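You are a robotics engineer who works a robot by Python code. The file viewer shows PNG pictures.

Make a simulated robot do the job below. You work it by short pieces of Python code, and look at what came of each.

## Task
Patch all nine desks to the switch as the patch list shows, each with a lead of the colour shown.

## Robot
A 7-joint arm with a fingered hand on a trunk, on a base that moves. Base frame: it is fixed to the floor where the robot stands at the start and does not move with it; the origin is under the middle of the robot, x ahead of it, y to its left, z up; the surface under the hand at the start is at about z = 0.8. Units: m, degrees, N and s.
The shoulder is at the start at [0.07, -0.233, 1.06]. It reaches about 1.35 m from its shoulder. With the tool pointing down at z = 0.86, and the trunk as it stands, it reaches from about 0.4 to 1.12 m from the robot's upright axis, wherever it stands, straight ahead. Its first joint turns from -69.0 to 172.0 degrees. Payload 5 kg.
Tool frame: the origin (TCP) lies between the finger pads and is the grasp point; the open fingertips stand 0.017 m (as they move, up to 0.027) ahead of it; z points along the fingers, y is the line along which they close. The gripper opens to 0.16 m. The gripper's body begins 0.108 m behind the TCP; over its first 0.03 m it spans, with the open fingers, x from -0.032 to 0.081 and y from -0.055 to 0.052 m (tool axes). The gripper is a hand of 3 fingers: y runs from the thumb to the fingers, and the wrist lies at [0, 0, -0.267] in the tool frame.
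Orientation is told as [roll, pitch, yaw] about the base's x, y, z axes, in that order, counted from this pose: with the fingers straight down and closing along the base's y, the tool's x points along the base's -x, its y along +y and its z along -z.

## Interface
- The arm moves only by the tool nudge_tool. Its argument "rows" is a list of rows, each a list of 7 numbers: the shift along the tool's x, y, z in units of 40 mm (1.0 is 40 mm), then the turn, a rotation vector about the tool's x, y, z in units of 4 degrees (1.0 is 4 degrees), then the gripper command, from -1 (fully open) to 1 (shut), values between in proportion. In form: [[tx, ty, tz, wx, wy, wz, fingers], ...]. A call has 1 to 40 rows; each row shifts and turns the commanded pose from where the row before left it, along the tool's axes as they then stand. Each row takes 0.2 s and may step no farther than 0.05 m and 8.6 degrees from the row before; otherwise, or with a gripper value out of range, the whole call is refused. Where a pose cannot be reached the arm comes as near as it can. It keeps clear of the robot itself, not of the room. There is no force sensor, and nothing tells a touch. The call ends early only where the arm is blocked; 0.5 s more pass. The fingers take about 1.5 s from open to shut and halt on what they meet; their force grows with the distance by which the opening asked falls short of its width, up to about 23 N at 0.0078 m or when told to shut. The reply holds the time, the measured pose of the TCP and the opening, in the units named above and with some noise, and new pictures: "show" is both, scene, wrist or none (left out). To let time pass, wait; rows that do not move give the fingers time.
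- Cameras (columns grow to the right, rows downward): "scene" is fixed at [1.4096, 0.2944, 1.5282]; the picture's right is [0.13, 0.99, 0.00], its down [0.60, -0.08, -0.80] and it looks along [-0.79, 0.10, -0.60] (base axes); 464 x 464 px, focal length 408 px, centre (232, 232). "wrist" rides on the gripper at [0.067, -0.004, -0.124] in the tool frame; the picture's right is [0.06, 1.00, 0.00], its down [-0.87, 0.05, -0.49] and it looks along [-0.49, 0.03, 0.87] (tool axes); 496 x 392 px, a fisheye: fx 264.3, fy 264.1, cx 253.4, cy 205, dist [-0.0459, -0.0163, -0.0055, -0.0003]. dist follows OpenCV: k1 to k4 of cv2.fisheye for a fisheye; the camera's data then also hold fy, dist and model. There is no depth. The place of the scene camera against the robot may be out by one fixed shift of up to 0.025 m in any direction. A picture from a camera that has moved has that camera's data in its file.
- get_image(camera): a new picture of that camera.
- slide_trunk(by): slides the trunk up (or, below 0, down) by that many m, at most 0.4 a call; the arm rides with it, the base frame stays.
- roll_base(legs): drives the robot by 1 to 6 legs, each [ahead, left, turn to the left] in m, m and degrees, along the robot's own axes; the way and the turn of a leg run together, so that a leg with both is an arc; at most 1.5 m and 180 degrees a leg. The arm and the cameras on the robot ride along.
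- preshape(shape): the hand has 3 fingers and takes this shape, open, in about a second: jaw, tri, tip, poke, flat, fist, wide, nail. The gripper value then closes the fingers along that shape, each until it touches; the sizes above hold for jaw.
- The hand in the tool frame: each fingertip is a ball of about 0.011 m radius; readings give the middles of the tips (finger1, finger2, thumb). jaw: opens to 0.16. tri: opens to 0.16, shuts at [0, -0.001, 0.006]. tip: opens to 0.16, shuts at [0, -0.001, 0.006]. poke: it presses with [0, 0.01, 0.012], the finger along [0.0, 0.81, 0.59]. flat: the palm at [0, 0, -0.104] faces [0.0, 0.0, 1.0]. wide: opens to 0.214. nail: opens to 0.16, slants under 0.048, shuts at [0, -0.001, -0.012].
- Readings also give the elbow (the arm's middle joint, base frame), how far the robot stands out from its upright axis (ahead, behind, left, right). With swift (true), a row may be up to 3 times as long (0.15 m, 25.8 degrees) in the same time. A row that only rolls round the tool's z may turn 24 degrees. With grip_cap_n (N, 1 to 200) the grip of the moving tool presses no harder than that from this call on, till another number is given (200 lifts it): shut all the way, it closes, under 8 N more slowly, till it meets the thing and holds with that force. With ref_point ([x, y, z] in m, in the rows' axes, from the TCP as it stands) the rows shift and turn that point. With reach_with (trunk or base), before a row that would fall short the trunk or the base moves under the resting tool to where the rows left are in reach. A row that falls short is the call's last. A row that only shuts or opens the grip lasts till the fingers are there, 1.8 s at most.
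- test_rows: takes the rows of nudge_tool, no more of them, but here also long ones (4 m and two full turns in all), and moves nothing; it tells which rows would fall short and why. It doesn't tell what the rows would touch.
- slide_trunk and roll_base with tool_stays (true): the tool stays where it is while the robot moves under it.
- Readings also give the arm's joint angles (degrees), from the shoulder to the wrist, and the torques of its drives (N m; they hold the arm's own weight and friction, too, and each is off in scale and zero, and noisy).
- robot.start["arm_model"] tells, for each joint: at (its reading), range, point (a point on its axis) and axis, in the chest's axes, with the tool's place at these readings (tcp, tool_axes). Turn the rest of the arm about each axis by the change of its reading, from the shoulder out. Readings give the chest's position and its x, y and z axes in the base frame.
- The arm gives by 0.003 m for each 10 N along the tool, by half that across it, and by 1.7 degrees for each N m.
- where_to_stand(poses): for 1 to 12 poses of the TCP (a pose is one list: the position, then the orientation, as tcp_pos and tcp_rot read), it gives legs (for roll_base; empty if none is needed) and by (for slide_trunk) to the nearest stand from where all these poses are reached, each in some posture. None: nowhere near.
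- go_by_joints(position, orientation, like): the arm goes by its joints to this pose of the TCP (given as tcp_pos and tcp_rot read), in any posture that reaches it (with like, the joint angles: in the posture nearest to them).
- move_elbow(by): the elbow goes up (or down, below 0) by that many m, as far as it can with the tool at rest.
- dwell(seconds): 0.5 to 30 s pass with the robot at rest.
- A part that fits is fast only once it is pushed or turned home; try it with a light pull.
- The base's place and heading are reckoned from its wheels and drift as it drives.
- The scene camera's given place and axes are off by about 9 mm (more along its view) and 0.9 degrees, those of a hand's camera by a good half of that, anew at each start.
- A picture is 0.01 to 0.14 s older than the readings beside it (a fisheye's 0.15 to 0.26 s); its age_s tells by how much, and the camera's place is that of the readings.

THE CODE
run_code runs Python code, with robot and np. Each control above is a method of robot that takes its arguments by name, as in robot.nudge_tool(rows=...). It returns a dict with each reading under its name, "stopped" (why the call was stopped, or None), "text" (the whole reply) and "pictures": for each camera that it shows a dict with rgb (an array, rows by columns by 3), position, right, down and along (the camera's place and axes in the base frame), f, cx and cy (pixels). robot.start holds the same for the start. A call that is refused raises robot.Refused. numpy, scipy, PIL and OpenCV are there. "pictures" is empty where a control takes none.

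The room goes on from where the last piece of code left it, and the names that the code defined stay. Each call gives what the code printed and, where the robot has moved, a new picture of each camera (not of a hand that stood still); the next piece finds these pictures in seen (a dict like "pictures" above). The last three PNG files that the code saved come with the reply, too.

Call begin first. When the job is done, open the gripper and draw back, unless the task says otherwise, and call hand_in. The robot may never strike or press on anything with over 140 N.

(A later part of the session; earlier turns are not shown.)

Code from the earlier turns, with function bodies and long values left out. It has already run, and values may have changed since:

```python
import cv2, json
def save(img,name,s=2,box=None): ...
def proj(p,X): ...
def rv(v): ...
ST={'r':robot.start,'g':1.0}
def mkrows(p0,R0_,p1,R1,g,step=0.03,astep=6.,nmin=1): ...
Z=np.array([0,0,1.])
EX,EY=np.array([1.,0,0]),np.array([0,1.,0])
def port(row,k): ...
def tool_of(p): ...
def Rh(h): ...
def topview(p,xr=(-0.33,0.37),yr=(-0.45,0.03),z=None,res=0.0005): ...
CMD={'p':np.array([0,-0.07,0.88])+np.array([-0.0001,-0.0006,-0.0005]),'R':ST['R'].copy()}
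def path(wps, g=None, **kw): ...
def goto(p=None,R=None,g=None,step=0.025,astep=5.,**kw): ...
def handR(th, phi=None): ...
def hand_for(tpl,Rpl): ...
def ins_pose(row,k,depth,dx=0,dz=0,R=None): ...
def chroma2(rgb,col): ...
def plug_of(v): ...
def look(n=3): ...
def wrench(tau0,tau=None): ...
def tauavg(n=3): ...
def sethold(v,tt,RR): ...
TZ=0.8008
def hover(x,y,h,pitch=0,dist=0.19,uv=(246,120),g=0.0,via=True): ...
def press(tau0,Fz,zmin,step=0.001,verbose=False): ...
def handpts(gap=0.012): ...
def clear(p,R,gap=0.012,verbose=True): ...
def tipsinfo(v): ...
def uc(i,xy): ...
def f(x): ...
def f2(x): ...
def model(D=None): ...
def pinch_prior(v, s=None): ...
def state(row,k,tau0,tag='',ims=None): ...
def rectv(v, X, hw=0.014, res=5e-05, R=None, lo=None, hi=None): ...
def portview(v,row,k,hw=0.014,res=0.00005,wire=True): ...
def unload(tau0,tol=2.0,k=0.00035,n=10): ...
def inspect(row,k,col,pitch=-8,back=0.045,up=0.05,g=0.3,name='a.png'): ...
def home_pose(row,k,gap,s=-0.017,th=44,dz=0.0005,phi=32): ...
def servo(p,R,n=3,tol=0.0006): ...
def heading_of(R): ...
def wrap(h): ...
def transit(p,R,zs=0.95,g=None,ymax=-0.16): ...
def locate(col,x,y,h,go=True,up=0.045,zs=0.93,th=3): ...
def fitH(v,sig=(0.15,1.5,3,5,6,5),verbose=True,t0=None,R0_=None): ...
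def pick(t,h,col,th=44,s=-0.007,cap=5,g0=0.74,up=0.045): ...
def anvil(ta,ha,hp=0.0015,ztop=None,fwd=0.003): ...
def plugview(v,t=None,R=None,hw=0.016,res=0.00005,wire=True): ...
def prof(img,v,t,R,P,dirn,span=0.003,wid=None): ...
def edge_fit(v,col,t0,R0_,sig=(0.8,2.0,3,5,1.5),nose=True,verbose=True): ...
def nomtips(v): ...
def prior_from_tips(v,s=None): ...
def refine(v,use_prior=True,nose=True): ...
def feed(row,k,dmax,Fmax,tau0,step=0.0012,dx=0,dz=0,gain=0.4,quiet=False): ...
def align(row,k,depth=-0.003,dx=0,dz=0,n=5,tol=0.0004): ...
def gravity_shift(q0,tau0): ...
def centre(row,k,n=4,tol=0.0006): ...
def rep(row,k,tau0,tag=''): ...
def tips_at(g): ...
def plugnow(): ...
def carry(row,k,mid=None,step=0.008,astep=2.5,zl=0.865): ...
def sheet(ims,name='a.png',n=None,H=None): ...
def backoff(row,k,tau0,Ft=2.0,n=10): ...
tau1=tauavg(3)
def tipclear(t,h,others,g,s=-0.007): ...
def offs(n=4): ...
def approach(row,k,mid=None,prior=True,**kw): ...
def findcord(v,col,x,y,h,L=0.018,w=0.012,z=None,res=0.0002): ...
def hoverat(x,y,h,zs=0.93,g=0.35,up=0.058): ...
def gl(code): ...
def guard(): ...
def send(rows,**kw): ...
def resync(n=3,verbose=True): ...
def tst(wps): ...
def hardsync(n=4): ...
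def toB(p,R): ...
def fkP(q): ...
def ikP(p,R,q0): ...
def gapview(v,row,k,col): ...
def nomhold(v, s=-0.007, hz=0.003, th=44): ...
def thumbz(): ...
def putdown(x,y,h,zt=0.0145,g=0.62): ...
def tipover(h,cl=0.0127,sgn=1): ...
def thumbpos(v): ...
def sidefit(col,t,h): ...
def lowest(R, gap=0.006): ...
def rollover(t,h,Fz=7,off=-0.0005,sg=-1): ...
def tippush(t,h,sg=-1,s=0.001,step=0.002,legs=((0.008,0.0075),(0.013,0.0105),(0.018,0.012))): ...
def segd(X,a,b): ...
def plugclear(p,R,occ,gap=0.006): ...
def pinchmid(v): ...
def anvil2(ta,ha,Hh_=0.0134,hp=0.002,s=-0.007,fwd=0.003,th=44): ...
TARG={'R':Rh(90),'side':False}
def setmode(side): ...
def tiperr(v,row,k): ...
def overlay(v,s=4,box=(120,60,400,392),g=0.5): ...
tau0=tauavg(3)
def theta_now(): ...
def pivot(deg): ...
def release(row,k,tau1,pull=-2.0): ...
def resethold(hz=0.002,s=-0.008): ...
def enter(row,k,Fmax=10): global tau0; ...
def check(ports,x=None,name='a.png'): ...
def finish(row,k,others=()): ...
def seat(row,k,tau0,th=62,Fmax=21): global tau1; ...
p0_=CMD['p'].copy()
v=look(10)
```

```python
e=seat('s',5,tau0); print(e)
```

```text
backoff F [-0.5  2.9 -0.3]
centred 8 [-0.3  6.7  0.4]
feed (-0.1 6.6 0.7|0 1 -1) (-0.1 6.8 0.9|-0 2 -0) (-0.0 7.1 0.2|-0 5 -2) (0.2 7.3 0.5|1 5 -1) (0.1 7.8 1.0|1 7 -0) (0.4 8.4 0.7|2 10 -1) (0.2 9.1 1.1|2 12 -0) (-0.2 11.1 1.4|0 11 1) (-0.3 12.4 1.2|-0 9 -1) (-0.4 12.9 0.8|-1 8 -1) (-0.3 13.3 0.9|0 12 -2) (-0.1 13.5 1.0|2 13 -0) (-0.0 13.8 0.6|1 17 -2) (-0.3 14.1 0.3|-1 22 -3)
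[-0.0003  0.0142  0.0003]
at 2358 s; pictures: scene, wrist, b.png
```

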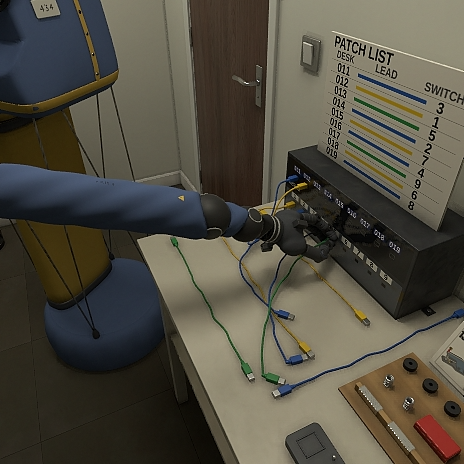

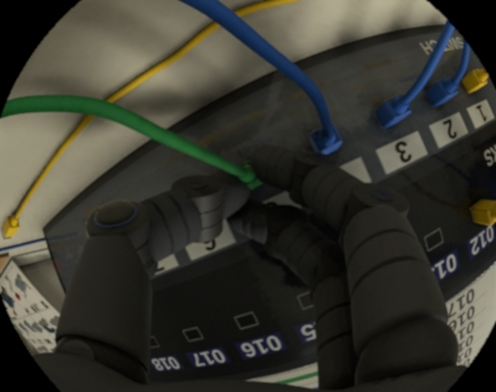

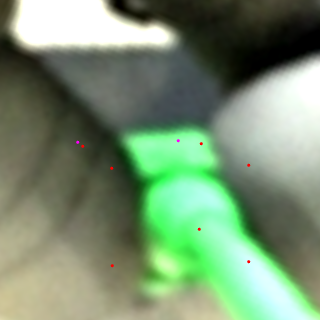

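```python
release('s',5,tau1)
v=check([('s',5),('s',4)],x=0.0)
v=hoverat(0.19,-0.27,10,zs=1.02,up=0.12,g=-0.3)
resync()
tv=topview(v,(0.02,0.36),(-0.44,-0.10),res=0.0004)
save(tv,'b.png',1)
```

```text
pull (-0.3 14.2 0.3|-1 22 -3) (-0.5 13.7 1.0|-1 13 0) (-0.3 13.3 1.3|-1 6 1) (-0.4 13.1 1.5|-2 4 2) (-0.3 13.0 1.6|-0 3 2) (-0.5 12.8 1.6|-3 -1 1) (-0.8 12.3 1.4|-2 -4 -0)
resync [ 2.1 -0.6 -0.8] [-0.1   0.4   0.04]
s 5 gap 0.2 rms 0.18; s 4 gap 0.2 rms 0.22; 
resync [1.  0.6 1.6] [ 0.2   0.06 -0.  ]
at 2394 s; pictures: scene, wrist, a.png, b.png
```

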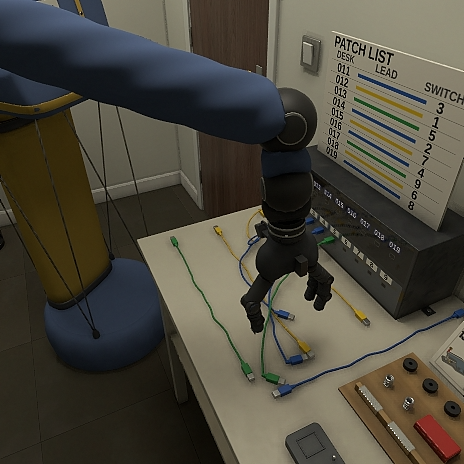

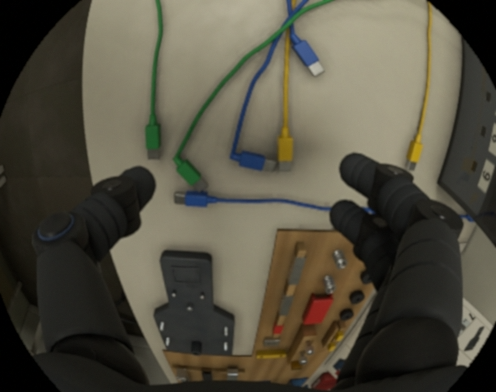

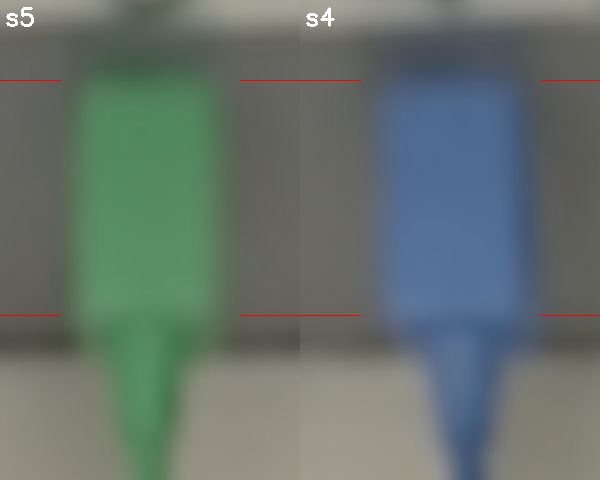

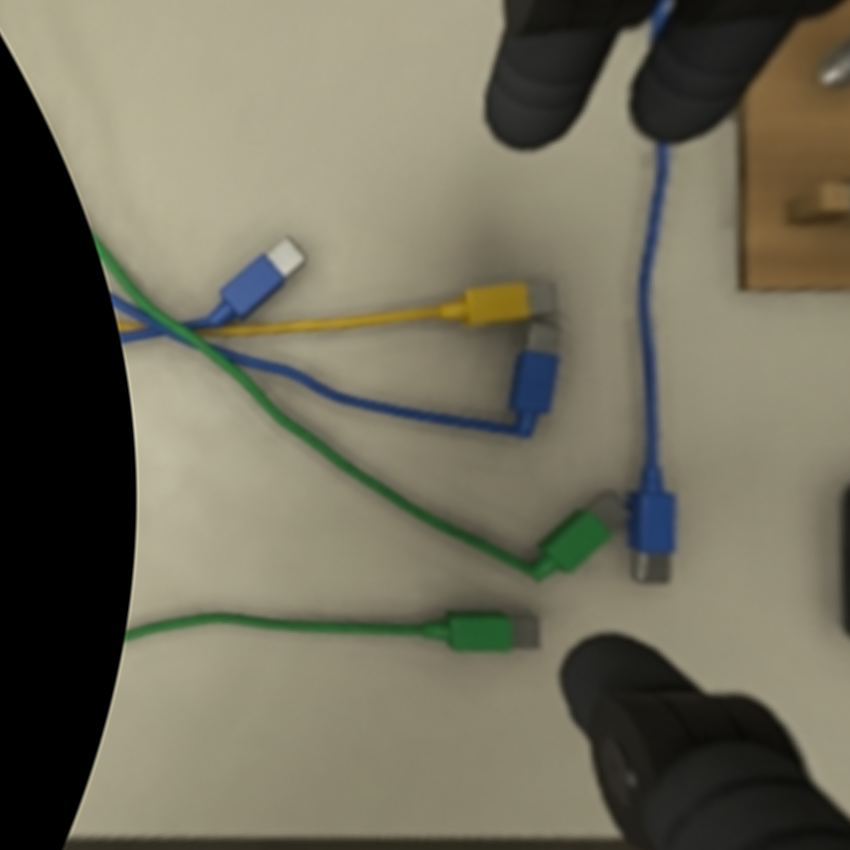

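```python
ta,ha,v,im1=locate('G',0.2115,-0.353,0,go=True)
t,h,v,im2=locate('G',0.25,-0.316,42,go=True)
resync()
print(tipclear(t,h,[(ta,ha),(np.array([0.281,-0.309,TZ+0.0049]),-90)],0.77))
ims=pick(t,h,'G',g0=0.77)
ims+=anvil(ta,ha)
sheet([im1,im2]+ims,H=380)
```

```text
plug G [ 0.2097 -0.352   0.8057] h -0.3 rms 0.041 rp [0. 0.]
plug G [ 0.2498 -0.3168  0.8057] h 40.6 rms 0.086 rp [0. 0.]
resync [-1.6 -0.1  0.6] [-0.08  0.13 -0.11]
[np.float64(30.0), np.float64(4.9)]
hand fit [-0.04  0.77 -0.48 -0.98 -1.36 -0.3   4.22  0.57] rms 0.37 tip shift [-0.05  0.64  0.1 ]
touch 4.2 pressed 3.6 [ 0.9  1.3 -9.2]
hand fit [-0.   -1.08  2.22  8.2  -2.21  2.53  9.45  3.58] rms 0.38 tip shift [-0.04 -0.07  3.24]
hand fit [-0.01  0.98 -0.43 -9.59  3.58  5.17 13.64 10.09] rms 0.34 tip shift [-0.16  3.04 -2.13]
tips in plug frame [[-3.9, 14.8, 5.9], [11.2, -5.2, 22.8], [-8.3, -17.1, 6.1]] gap 0.0029
(3.5 0.2 31.1) (2.8 -0.3 31.7) (2.6 -1.7 31.7) (0.7 -1.3 31.7) (0.5 -2.1 31.7) (0.4 -1.5 31.1) (-1.6 -2.3 29.0) (-1.7 -4.5 29.0) (-1.7 -5.1 29.0) (-1.6 -7.7 28.3) (-1.7 -9.9 28.3) (-1.4 -9.8 28.3) (-2.0 -15.8 28.3) 
hand fit [-0.01 -0.1   0.5  -2.75 -0.77  3.05  0.95  9.33] rms 0.41 tip shift [-0.05  1.21  0.79]
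tips in plug frame [[-4.8, 13.2, 2.3], [9.4, -8.7, 18.7], [-8.3, -13.5, 5.5]] gap 0.0011
at 2452 s; pictures: scene, wrist, a.png
```

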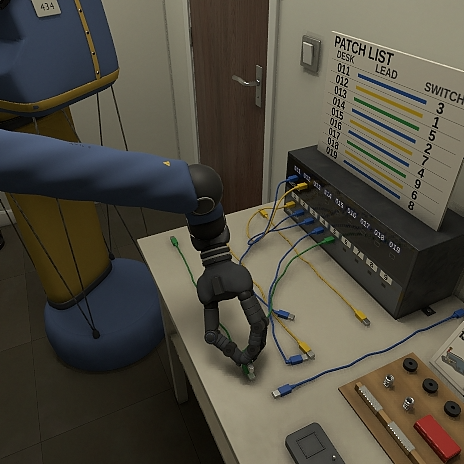

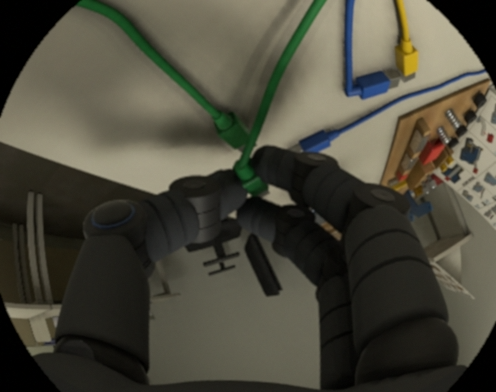

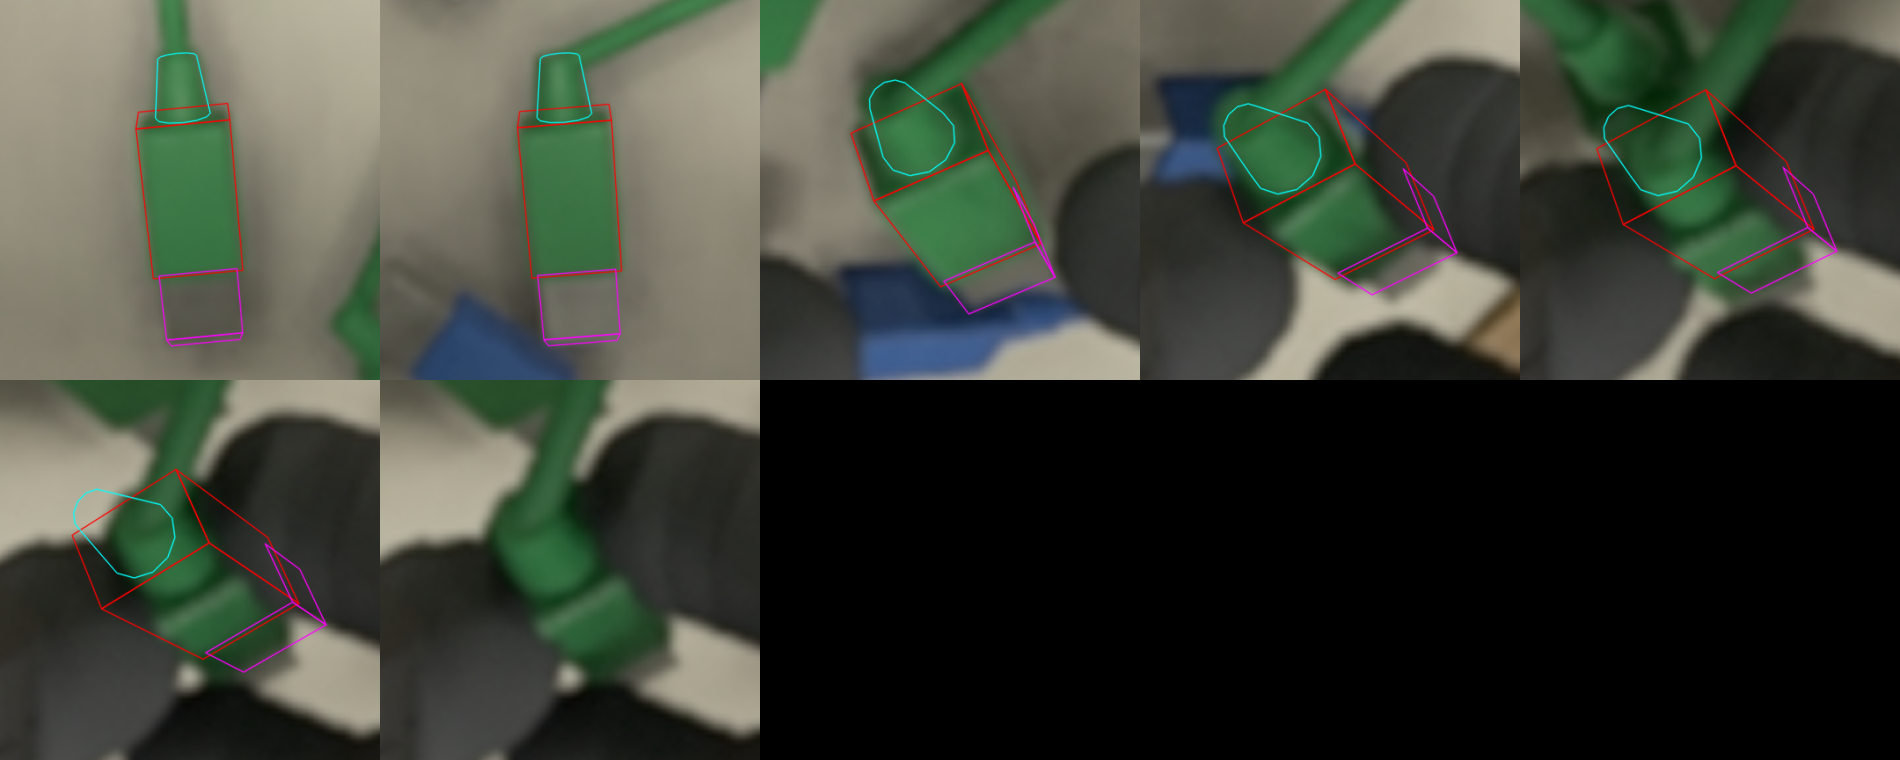

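```python
def sideview(v,t=None,R=None,h=34,s=8,g=0.5):
    # plug upright picture with the side model's top edges
    if t is None: t,R=plug_of(v)
    c=np.array(proj(v,(t+R@np.array([0.002,0,0.002]))[None]))[0]
    u=np.array(proj(v,(t+R@np.array([0.002,-0.004,0.002]))[None]))[0]-c
    ang=np.degrees(np.arctan2(u[1],u[0]))
    M=cv2.getRotationMatrix2D((float(c[0]),float(c[1])),ang,s); M[:,2]+=h*s-c
    im=cv2.warpAffine(v['rgb'].astype(np.float32),M,(2*h*s,2*h*s),flags=cv2.INTER_CUBIC)
    im=np.clip(im,0,None); im=np.ascontiguousarray((255*np.clip(im/np.percentile(im[h*s//2:3*h*s//2,h*s//2:3*h*s//2],99.5),0,1)**0.7).astype(np.uint8))
    W_,H_,nw,nh,nl=(0.0105,0.0134,0.008,0.0117,0.0127) if TARG['side'] else (0.0134,0.0098,0.0117,0.008,0.0107)
    def P(q): return np.array(proj(v,t+np.array(q)@R.T))@M[:,:2].T+M[:,2]
    for q,col in (([(-0.01175,a*W_/2,H_/2) for a in (-1,1)]+[(0.01175,a*W_/2,H_/2) for a in (-1,1)]+[(-0.01175,a*W_/2,-H_/2) for a in (-1,1)],(255,0,0)),
                  ([(0.01175+nl,a*nw/2,nh/2) for a in (-1,1)],(255,0,255)),([(-0.0208,0,0)],(0,255,255))):
        for p in P(q): cv2.circle(im,(int(p[0]),int(p[1])),3,col,-1)
    return im
goto(CMD['p']+Z*0.03+np.array([-0.03,0.03,0]),step=0.006)
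setmode(True)
v=look(14)
ims=[]; cand=[]
for hz in (0.004,0.002,0.0):
    t0_,Rn=nomhold(v,s=-0.007,hz=hz)
    o=edge_fit(v,'G',t0_,Rn,nose=False); cand.append(o)
    ims+= [sideview(v,t0_,Rn),sideview(v,o[0],o[1])]
sheet(ims[0::2]+ims[1::2],H=544)
```

```text
edge fit [-0.32  1.49 -3.94  3.99  0.64] tip shift [-0.06 -0.1  -0.22] fr0.2 fr-0.0 fr-0.2 re0.2 re0.1 re-0.0 re-0.2 re0.0 re-0.1
edge fit [-0.33 -0.5  -4.07  3.95  0.65] tip shift [-0.06 -0.12 -2.19] fr0.2 fr-0.0 fr-0.2 re0.2 re0.1 re-0.1 re-0.2 re0.0 re-0.1
edge fit [-0.34 -2.49 -3.9   3.94  0.62] tip shift [-0.06 -0.13 -4.18] fr0.2 fr-0.0 fr-0.2 re0.2 re0.0 re-0.0 re-0.2 re0.0 re-0.1
at 2455 s; pictures: scene, wrist, a.png
```

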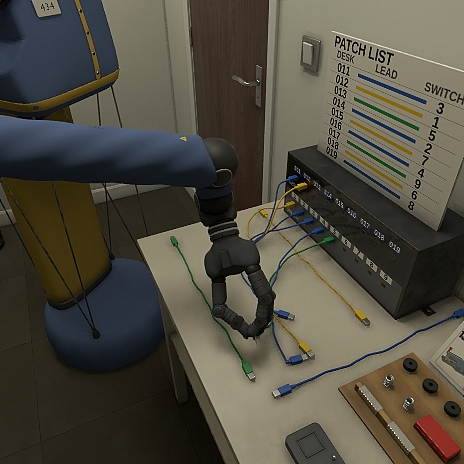

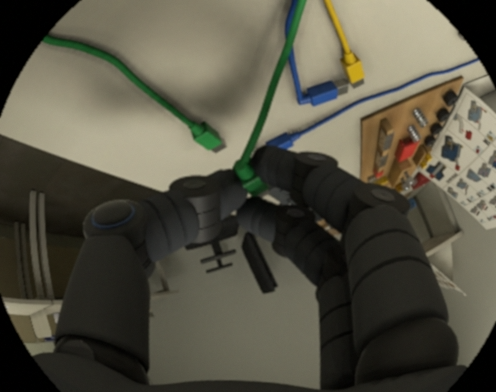

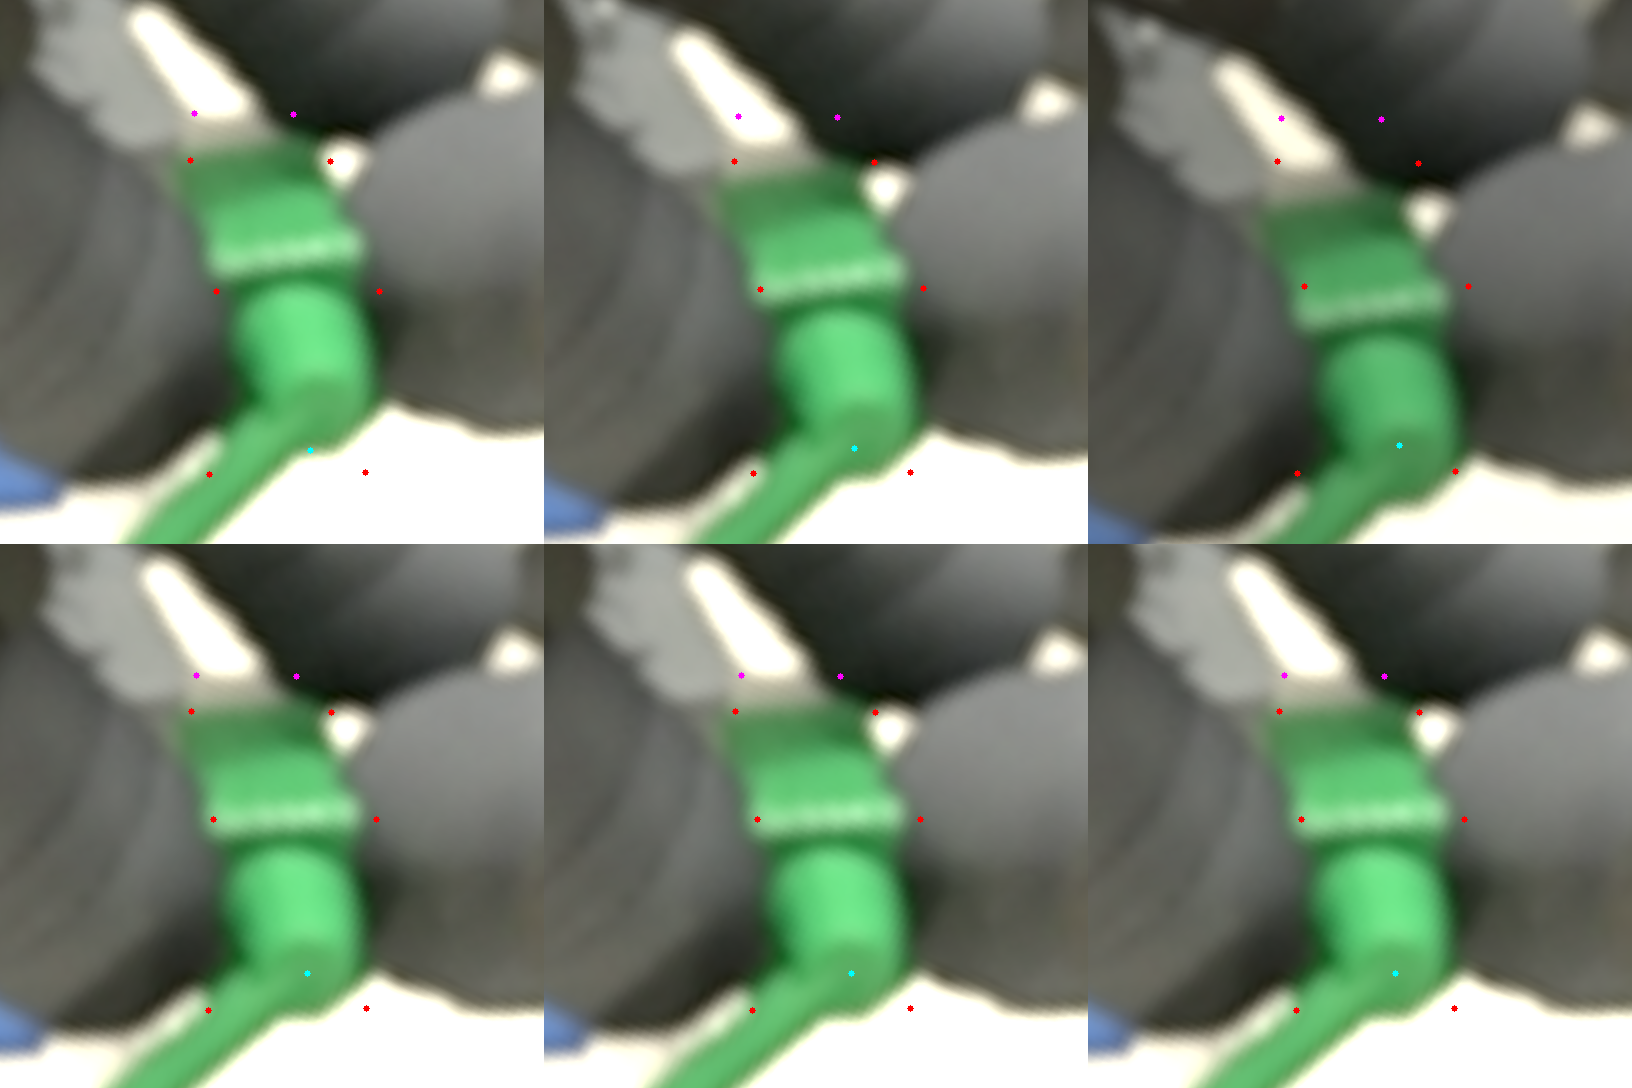

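```python
def tweak(v,t,R,dy=0,dz=0,roll=0,pitch=0,yaw=0,dx=0):
    sethold(v,t+R@np.array([dx,dy,dz])/1000,R@rv(np.radians([roll,pitch,yaw])))
def occupied(): return [p for p in DONE]
DONE=[('s',k) for k in range(1,6)]+[('d',1),('d',2)]
def sidecarry(k,mid):
    Rt=TARG['R']; P=port('d',k); tp_,Rp_=plugnow()
    a=tp_.copy(); a[2]=max(a[2]+0.02,0.90)
    wps=[hand_for(a,Rp_)]+[hand_for(np.array(m[:3]),Rh(m[3])@rv(np.radians([m[4],0,0]))) for m in mid]
    wps+=[hand_for(P-EY*0.085+Z*0.006,Rt),ins_pose('d',k,-0.02,R=Rt),ins_pose('d',k,-0.005,R=Rt)]
    p,R=CMD['p'],CMD['R']; rows=[]
    for w in wps: rows+=list(mkrows(p,R,w[0],w[1],ST['g'],0.05,8)); p,R=w
    tx=robot.test_rows(rows=[list(map(float,r)) for r in rows[:40]])['text']
    if not tx.startswith('every row'): print(tx); raise RuntimeError('not in reach')
    print(plugclear(*wps[-1],DONE)[:2])
    path([(w[0],w[1],0.008,2.5) for w in wps[:-2]])
    resync()
    path([(wps[-2][0],wps[-2][1],0.006,2.5),(wps[-1][0],wps[-1][1],0.004,2.5)])
    align('d',k)
    v=look(20); print(v.get('nf'),np.round(tiperr(v,'d',k)[0]*1000,1))
    sheet([sideview(v),portview(v,'d',k),portview(v,'d',k,wire=False)],H=600)
    return v
o=cand[1]
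tweak(v,o[0],o[1],dy=0.7,roll=-2,yaw=1); tipsinfo(v)
v=sidecarry(3,[(0.08,-0.27,0.96,60,20),(-0.03,-0.18,0.965,90,75)])
```

```text
tips in plug frame [[-7.6, 11.5, 0.5], [8.7, -8.1, 17.9], [-6.8, -15.4, 3.2]] gap 0.0011
[(np.float64(25.6), 'tpip', 'scord', 3), (np.float64(28.8), 'tnail', 'd', 2)]
resync [-2.4 -2.2 -0.5] [ 0.09 -0.71  0.24]
aligned 5 [ 0.18  0.77 -0.18] [-0.2 -0.1 -0.1]
5 [ 0.2 -2.2 -0.2]
at 2478 s; pictures: scene, wrist, a.png
```

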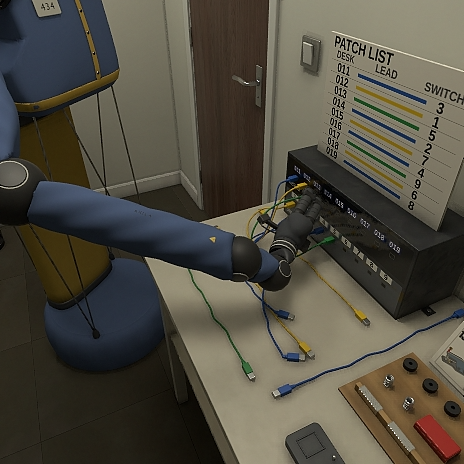

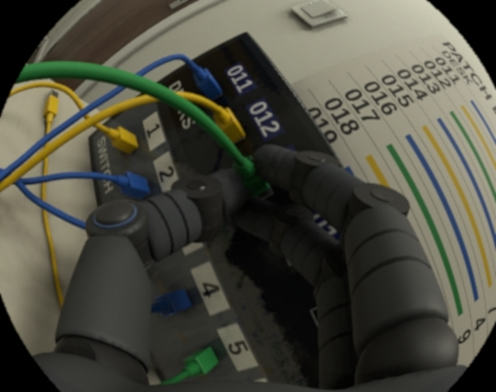

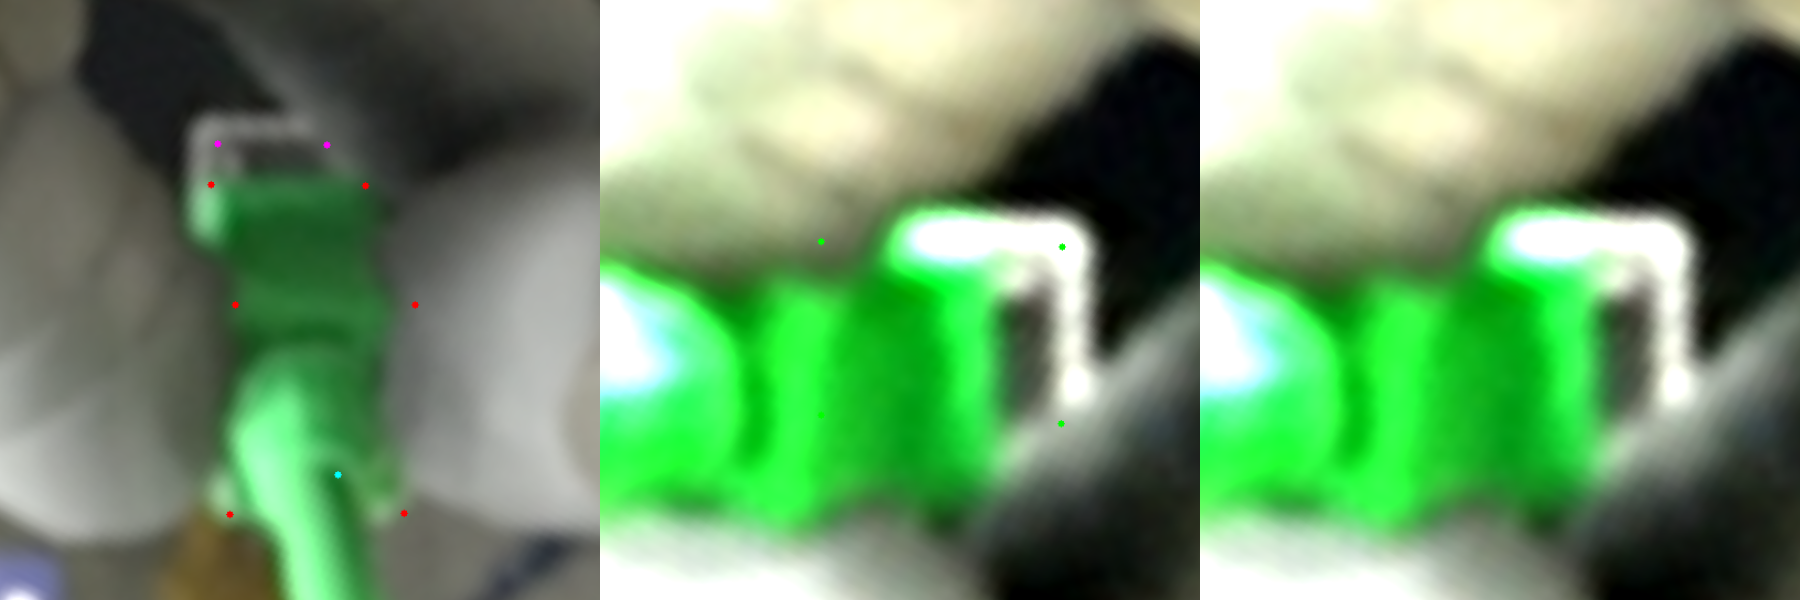

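```python
e=enter('d',3)
```

```text
feed (0.1 -2.2 -0.2|0 0 -0) (-1.0 -1.7 -0.5|0 1 0) (-0.6 -0.5 -0.4|0 0 -0) (-0.5 1.5 -0.1|0 0 -2) (0.0 2.4 -0.1|1 2 -2) (0.2 2.5 0.4|2 2 -1) (0.4 3.8 0.4|3 7 -0) (0.3 4.8 0.2|1 8 -1) (0.3 4.8 0.3|1 7 -0) (-0.1 5.9 0.4|-0 7 0) (-0.2 6.1 0.4|1 11 -3)
depth 6.1 theta 48.3
at 2494 s; pictures: scene, wrist, a.png
```

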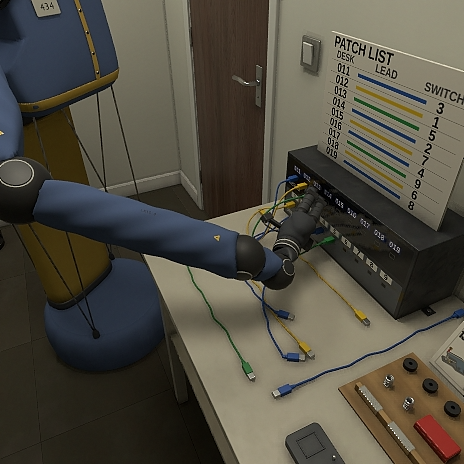

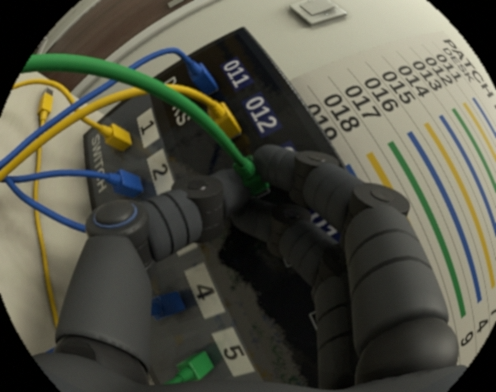

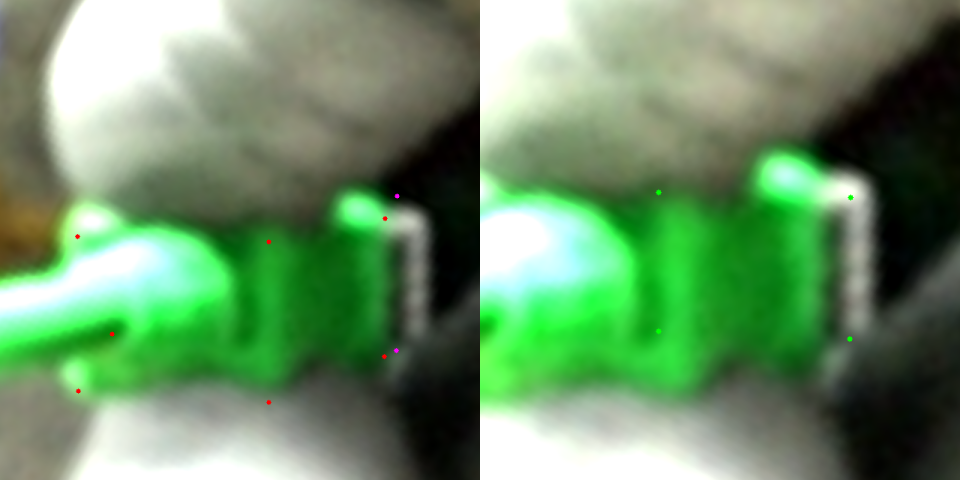

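```python
e=seat('d',3,tau0); print(e)
```

```text
backoff F [-1.2 -0.5  1.9]
centred 4 [0.4 5.4 0.2]
feed (0.4 5.4 0.2|0 -0 -0) (-0.4 5.5 0.2|-1 1 -0) (-0.3 5.9 0.5|-1 3 1) (-0.1 7.0 -0.1|-1 6 -0) (0.2 7.2 0.1|-0 6 1) (0.4 8.0 0.0|-1 7 0) (0.4 8.6 -0.4|-1 9 -1) (0.5 8.9 -0.1|-1 11 0) (0.8 9.9 -0.6|-0 12 -1) (1.0 10.8 -0.0|-1 14 2) (1.2 11.0 -0.2|1 18 -3) (1.4 11.4 -0.0|1 20 -2) (1.4 11.6 0.0|0 21 -2)
[0.0014 0.0116 0.    ]
at 2519 s; pictures: scene, wrist, b.png
```

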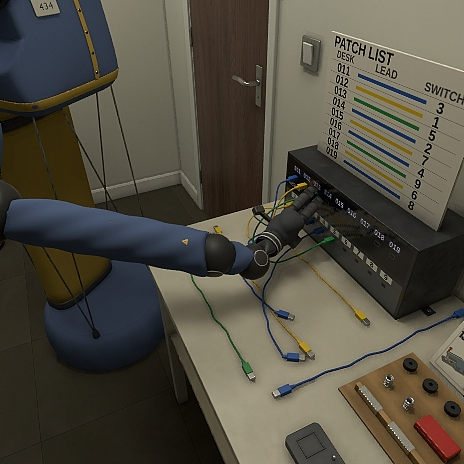

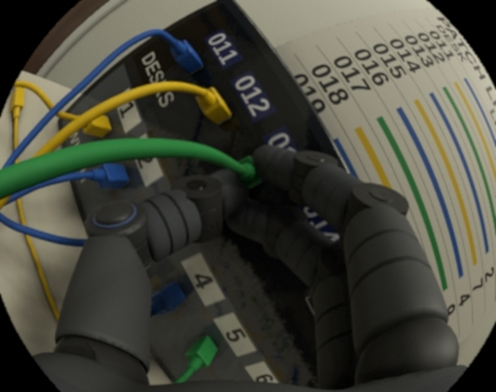

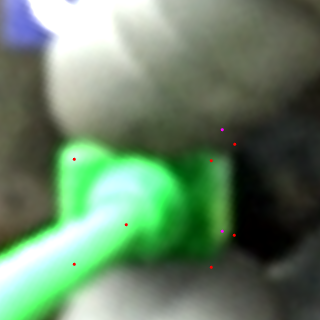

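```python
def tipsy():
    v=look(3); tp,tR=tool_of(v); T_=tp+np.array(v['tips'])@tR.T
    print('tip centres y',np.round(T_[:,1]*1000,1),'nail y',np.round((T_[:,1]+tR[1,2]*0.012)*1000,1))
tipsy()
e=seat('d',3,tau1,th=74); print(e); tipsy()
```

```text
tip centres y [-18.6 -13.  -18.9] nail y [-8.1 -2.4 -8.4]
backoff F [-3.2  2.5 -0.2]
centred 6 [ 0.3 11.5 -0. ]
feed (0.2 11.5 -0.0|0 1 -0) (0.3 11.7 -0.2|0 3 -1) (0.8 11.8 -0.3|2 3 -1) (0.4 12.1 -0.0|0 3 0) (-0.1 13.0 -0.3|-0 5 -1) (0.2 13.6 0.1|-1 6 2) (0.5 14.0 -0.3|0 9 -0) (0.5 14.1 -0.3|-0 10 -1) (0.7 14.3 -0.3|2 13 -2) (0.8 14.5 -0.3|1 17 -2) (0.9 14.8 -0.2|1 19 -1) (0.9 14.9 -0.2|-1 21 -1) (0.9 15.0 -0.1|0 23 -1)
[ 0.0009  0.015  -0.0001]
tip centres y [-16.7 -13.  -17.1] nail y [-5.2 -1.5 -5.6]
at 2546 s; pictures: scene, wrist, b.png
```

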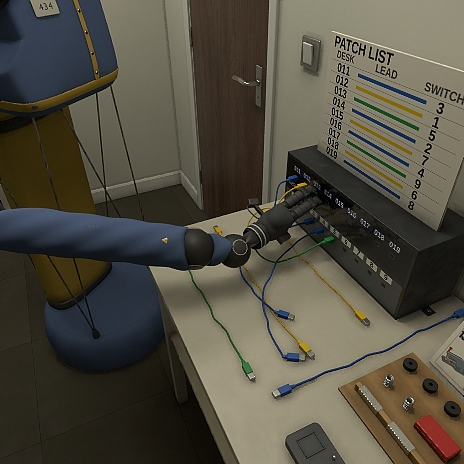

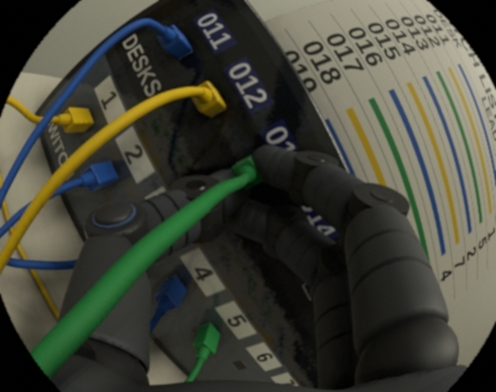

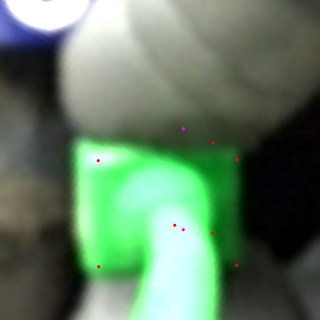

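```python
release('d',3,tau1,pull=-4.0)
a_=CMD['p'].copy(); a_[2]=1.01; a_[1]=-0.12; a_[0]+=0.02
setmode(False)
path([(a_,CMD['R'],0.015,3),(a_+np.array([0,0,0.02]),Rh(90)@handR(40),0.015,4)])
resync()
inspect('d',3,'G')
```

```text
pull (0.9 15.0 -0.1|0 23 -1) (0.8 14.9 -0.2|-1 18 0) (0.5 14.7 -0.2|-2 11 2) (0.4 14.4 -0.0|-3 5 3) (0.3 14.2 0.2|-3 1 4) (0.4 13.8 0.5|-3 -3 5) (0.4 13.7 0.5|-1 -4 4) (0.5 13.5 0.4|-2 -6 4)
resync [-0.1  0.9 -1.6] [0.03 0.02 0.04]
hand fit [ 1.07  0.24  0.01  0.37  0.04 -0.85 -1.04 -0.01] rms 0.24 tip shift [ 1.07 -0.12 -0.01]
d 3 nf 9 gap mm -0.1
at 2580 s; pictures: scene, wrist, a.png
```

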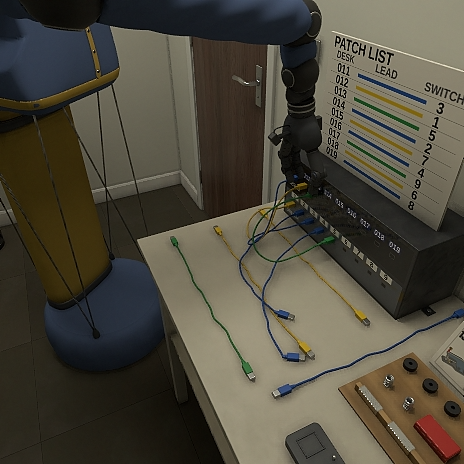

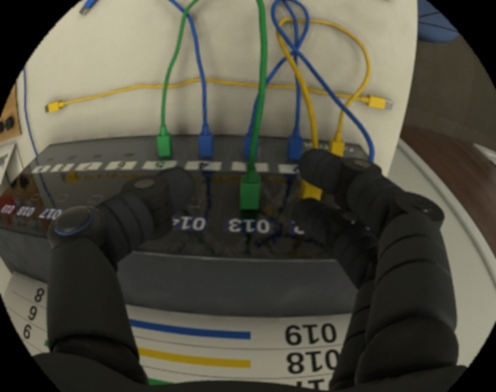

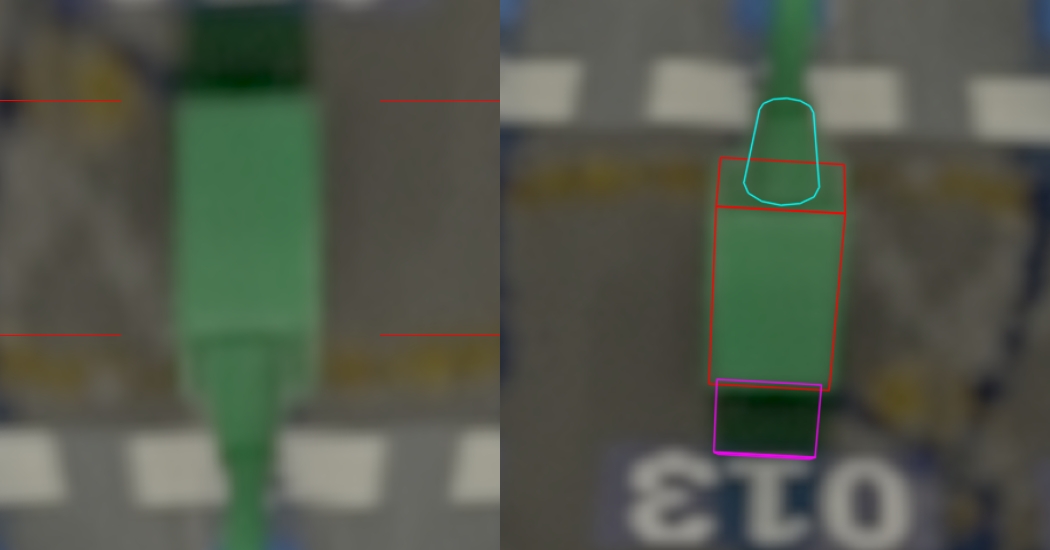

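```python
DONE.append(('d',3))
def drag(t,h,d,Fz=5,s=-0.003,hh=None,H=0.0098,th=30,stp=0.008):
    hh=h if hh is None else hh
    R=Rh(hh)@handR(th); d=np.array([d[0],d[1],0.]); thb=tips_at(0.62)[2]
    tgt=np.array([t[0],t[1],TZ+H+0.013])+Rh(h)[:,0]*s
    for q in (tgt,tgt+d):
        if clear(q-R@thb,R,0.03,verbose=False)<0.003: raise RuntimeError('near box')
    goto(tgt+Z*0.025-R@thb,R,g=0.62,step=0.012,astep=3)
    resync(2)
    goto(CMD['p']-Z*0.019,step=0.005)
    v=look(2); goto(CMD['p']+tgt+Z*0.004-thumbpos(v),step=0.002)
    tau0=tauavg(3)
    for i in range(12):
        F=wrench(tau0)
        if F[2]<-Fz: break
        goto(CMD['p']-Z*0.001,step=0.001)
    n=int(np.ceil(np.linalg.norm(d)/stp)); log=['%.0f'%F[2]]
    for i in range(n):
        dz=np.clip((-F[2]-Fz)*0.00018,-0.001,0.001)
        goto(CMD['p']+d/n+Z*dz,step=0.004)
        F=wrench(tau0); log.append('%.0f(%.1f)'%(F[2],thumbz()*1000))
    print('drag',' '.join(log))
    goto(CMD['p']+Z*0.025,step=0.005)
t,h,v,im1=locate('B',0.121,-0.214,40,go=True,zs=1.02)
drag(t,h,(0.012,0.05))
t,h,v,im2=locate('B',t[0]+0.012,t[1]+0.05,h+10,go=True)
tv=topview(v,(0.02,0.26),(-0.29,-0.05),res=0.0004)
sheet([im1,im2,tv],H=600)
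```

```text
plug B [ 0.1204 -0.2157  0.8057] h 40.4 rms 0.133 rp [0. 0.]
resync [ 2.6 -1.  -1.8] [-0.2   0.14 -0.21]
drag -5 -7(26.7) -5(25.3) 2(23.7) 1(22.0) 3(20.1) 3(18.8) 3(19.6)
plug B [ 0.1381 -0.1553  0.8057] h 43.2 rms 0.019 rp [0. 0.]
at 2610 s; pictures: scene, wrist, a.png
```

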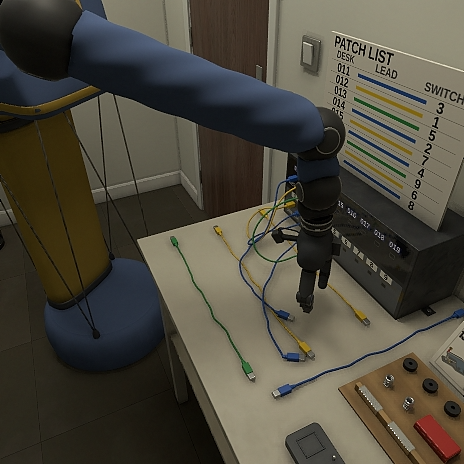

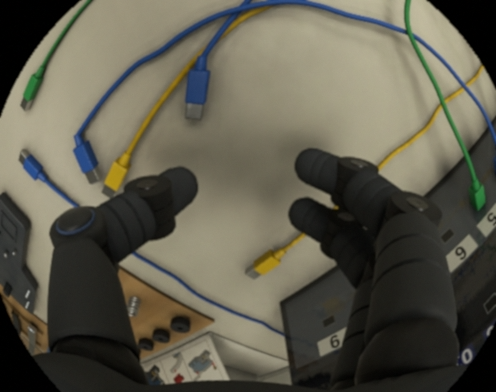

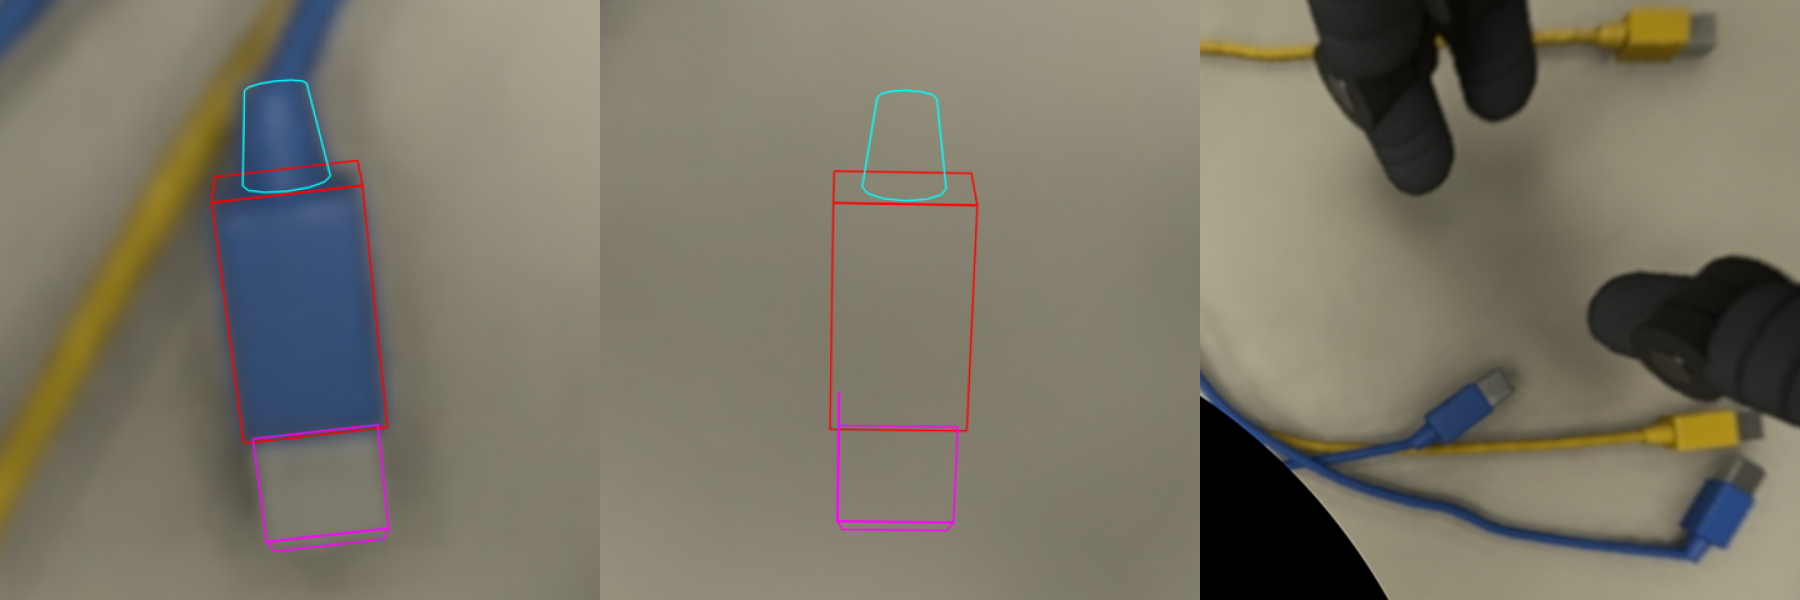

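```python
def pushpath(pts,hh,idx=2,z=0.0155,th=44,g=0.62,step=0.004,roll=None):
    roll=(0 if idx==2 else -10) if roll is None else roll
    R=Rh(hh)@rv(np.radians([roll,0,0]))@handR(th); tb=tips_at(g)[idx]
    Q=[np.array([q[0],q[1],TZ+z]) for q in pts]
    for q in Q:
        if clear(q-R@tb,R,0.03,verbose=False)<0.003: raise RuntimeError('near box')
    goto(Q[0]+Z*0.035-R@tb,R,g=g,step=0.012,astep=3)
    resync(2)
    goto(CMD['p']-Z*0.025,step=0.006)
    v=look(2); a,B=tool_of(v); off=Q[0]+Z*0.01-(a+B@np.array(v['tips'][idx]))
    off=np.clip(off,-0.004,0.004); p0=CMD['p']+off-Z*0.01; Rc=CMD['R'].copy()
    path([(p0+Z*0.008,Rc,0.004,3)]+[(p0+q-Q[0],Rc,step,3) for q in Q])
    back=Q[-2]-Q[-1]; back=back/np.linalg.norm(back)*0.003
    goto(CMD['p']+back+Z*0.03,step=0.006)
t,h,v,im1=locate('B',0.123,-0.212,33,go=True)
c_=t[:2]-Rh(h)[:2,0]*0.010
q0_=(Rh(h)@np.array([0.031,-0.0205,0]))[:2]
pts=[c_+Rh(a_)[:2,:2]@q0_ for a_ in (0,12,24,36,48,58)]
pushpath(pts,45)
t,h,v,im2=locate('B',c_[0]+0.001,c_[1]+0.01,h+52,go=True)
tv=topview(v,(0.02,0.26),(-0.29,-0.05),res=0.0004)
sheet([im1,im2,tv],H=600)
```

```text
plug B [ 0.1223 -0.2156  0.8057] h 34.8 rms 0.131 rp [0. 0.]
resync [-0.8 -2.4  1.8] [ 0.08 -0.05 -0.16]
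plug B [ 0.1115 -0.2093  0.8057] h 74.1 rms 0.118 rp [0. 0.]
at 2631 s; pictures: scene, wrist, a.png
```

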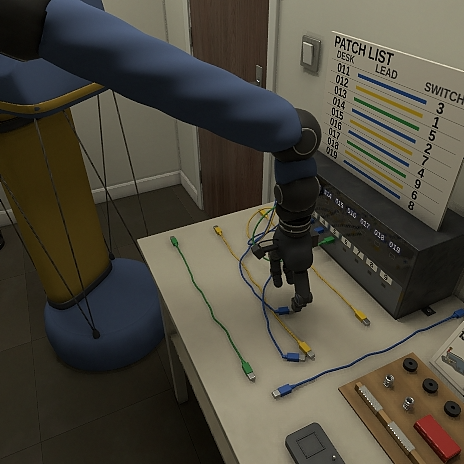

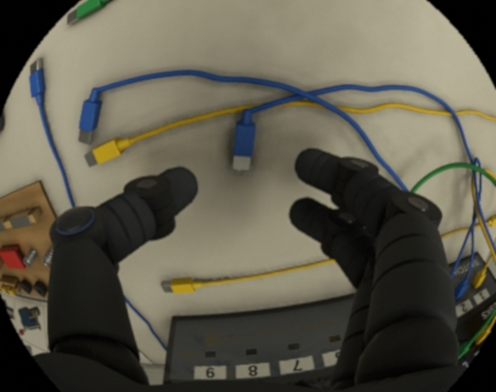

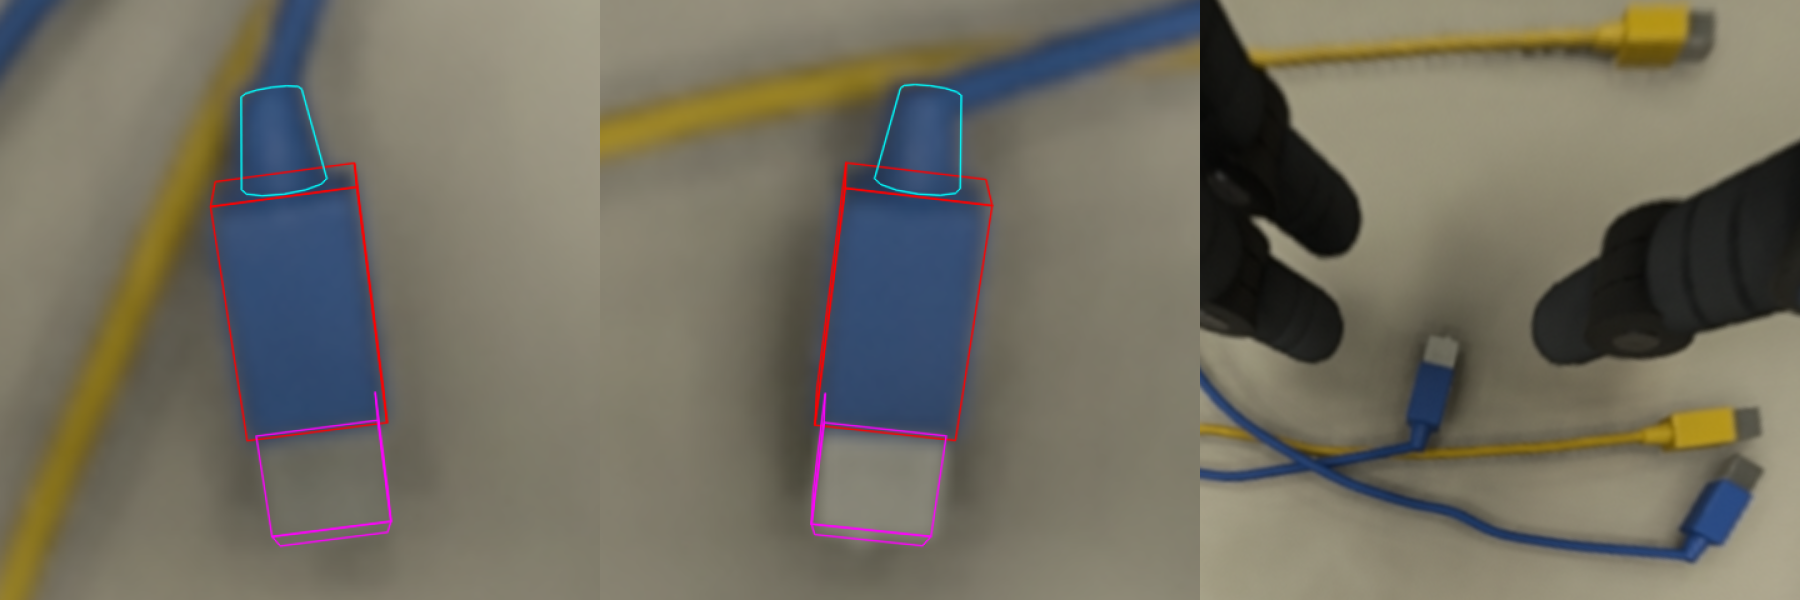

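```python
t,h,v,im2=locate('B',t[0],t[1],h,go=True)
resync()
ims=pick(t,h,'B',g0=0.77,s=-0.006)
goto(CMD['p']+Z*0.02,step=0.006)
v=look(12)
setmode(False); imF=sideview(v,*nomhold(v,s=-0.006,hz=0.008))
setmode(True); imS=sideview(v,*nomhold(v,s=-0.006,hz=0.006)); setmode(False)
sheet(ims+[imF,imS])
```

```text
plug B [ 0.1115 -0.2092  0.8057] h 74.5 rms 0.126 rp [0. 0.]
resync [-1.   3.4 -0.1] [0.27 0.07 0.17]
hand fit [-0.02  0.29  0.29 -0.18  2.6   1.4  12.6  10.02] rms 0.44 tip shift [-0.05  0.88 -0.82]
touch 4.2 pressed 3.7 [  0.4  -0.2 -10.5]
hand fit [ -0.15   2.84  -3.22  16.57  -7.35 -11.24  -9.19  23.26] rms 0.54 tip shift [-0.81 -2.29 -0.84]
hand fit [ -0.09  -0.16   0.29  18.51 -21.63   2.59  -1.57   0.79] rms 0.64 tip shift [-1.82 -0.56  9.32]
tips in plug frame [[-4.5, 15.8, 6.0], [22.8, 9.4, 17.5], [6.3, -8.7, 20.6]] gap 0.0049
at 2660 s; pictures: scene, wrist, a.png
```

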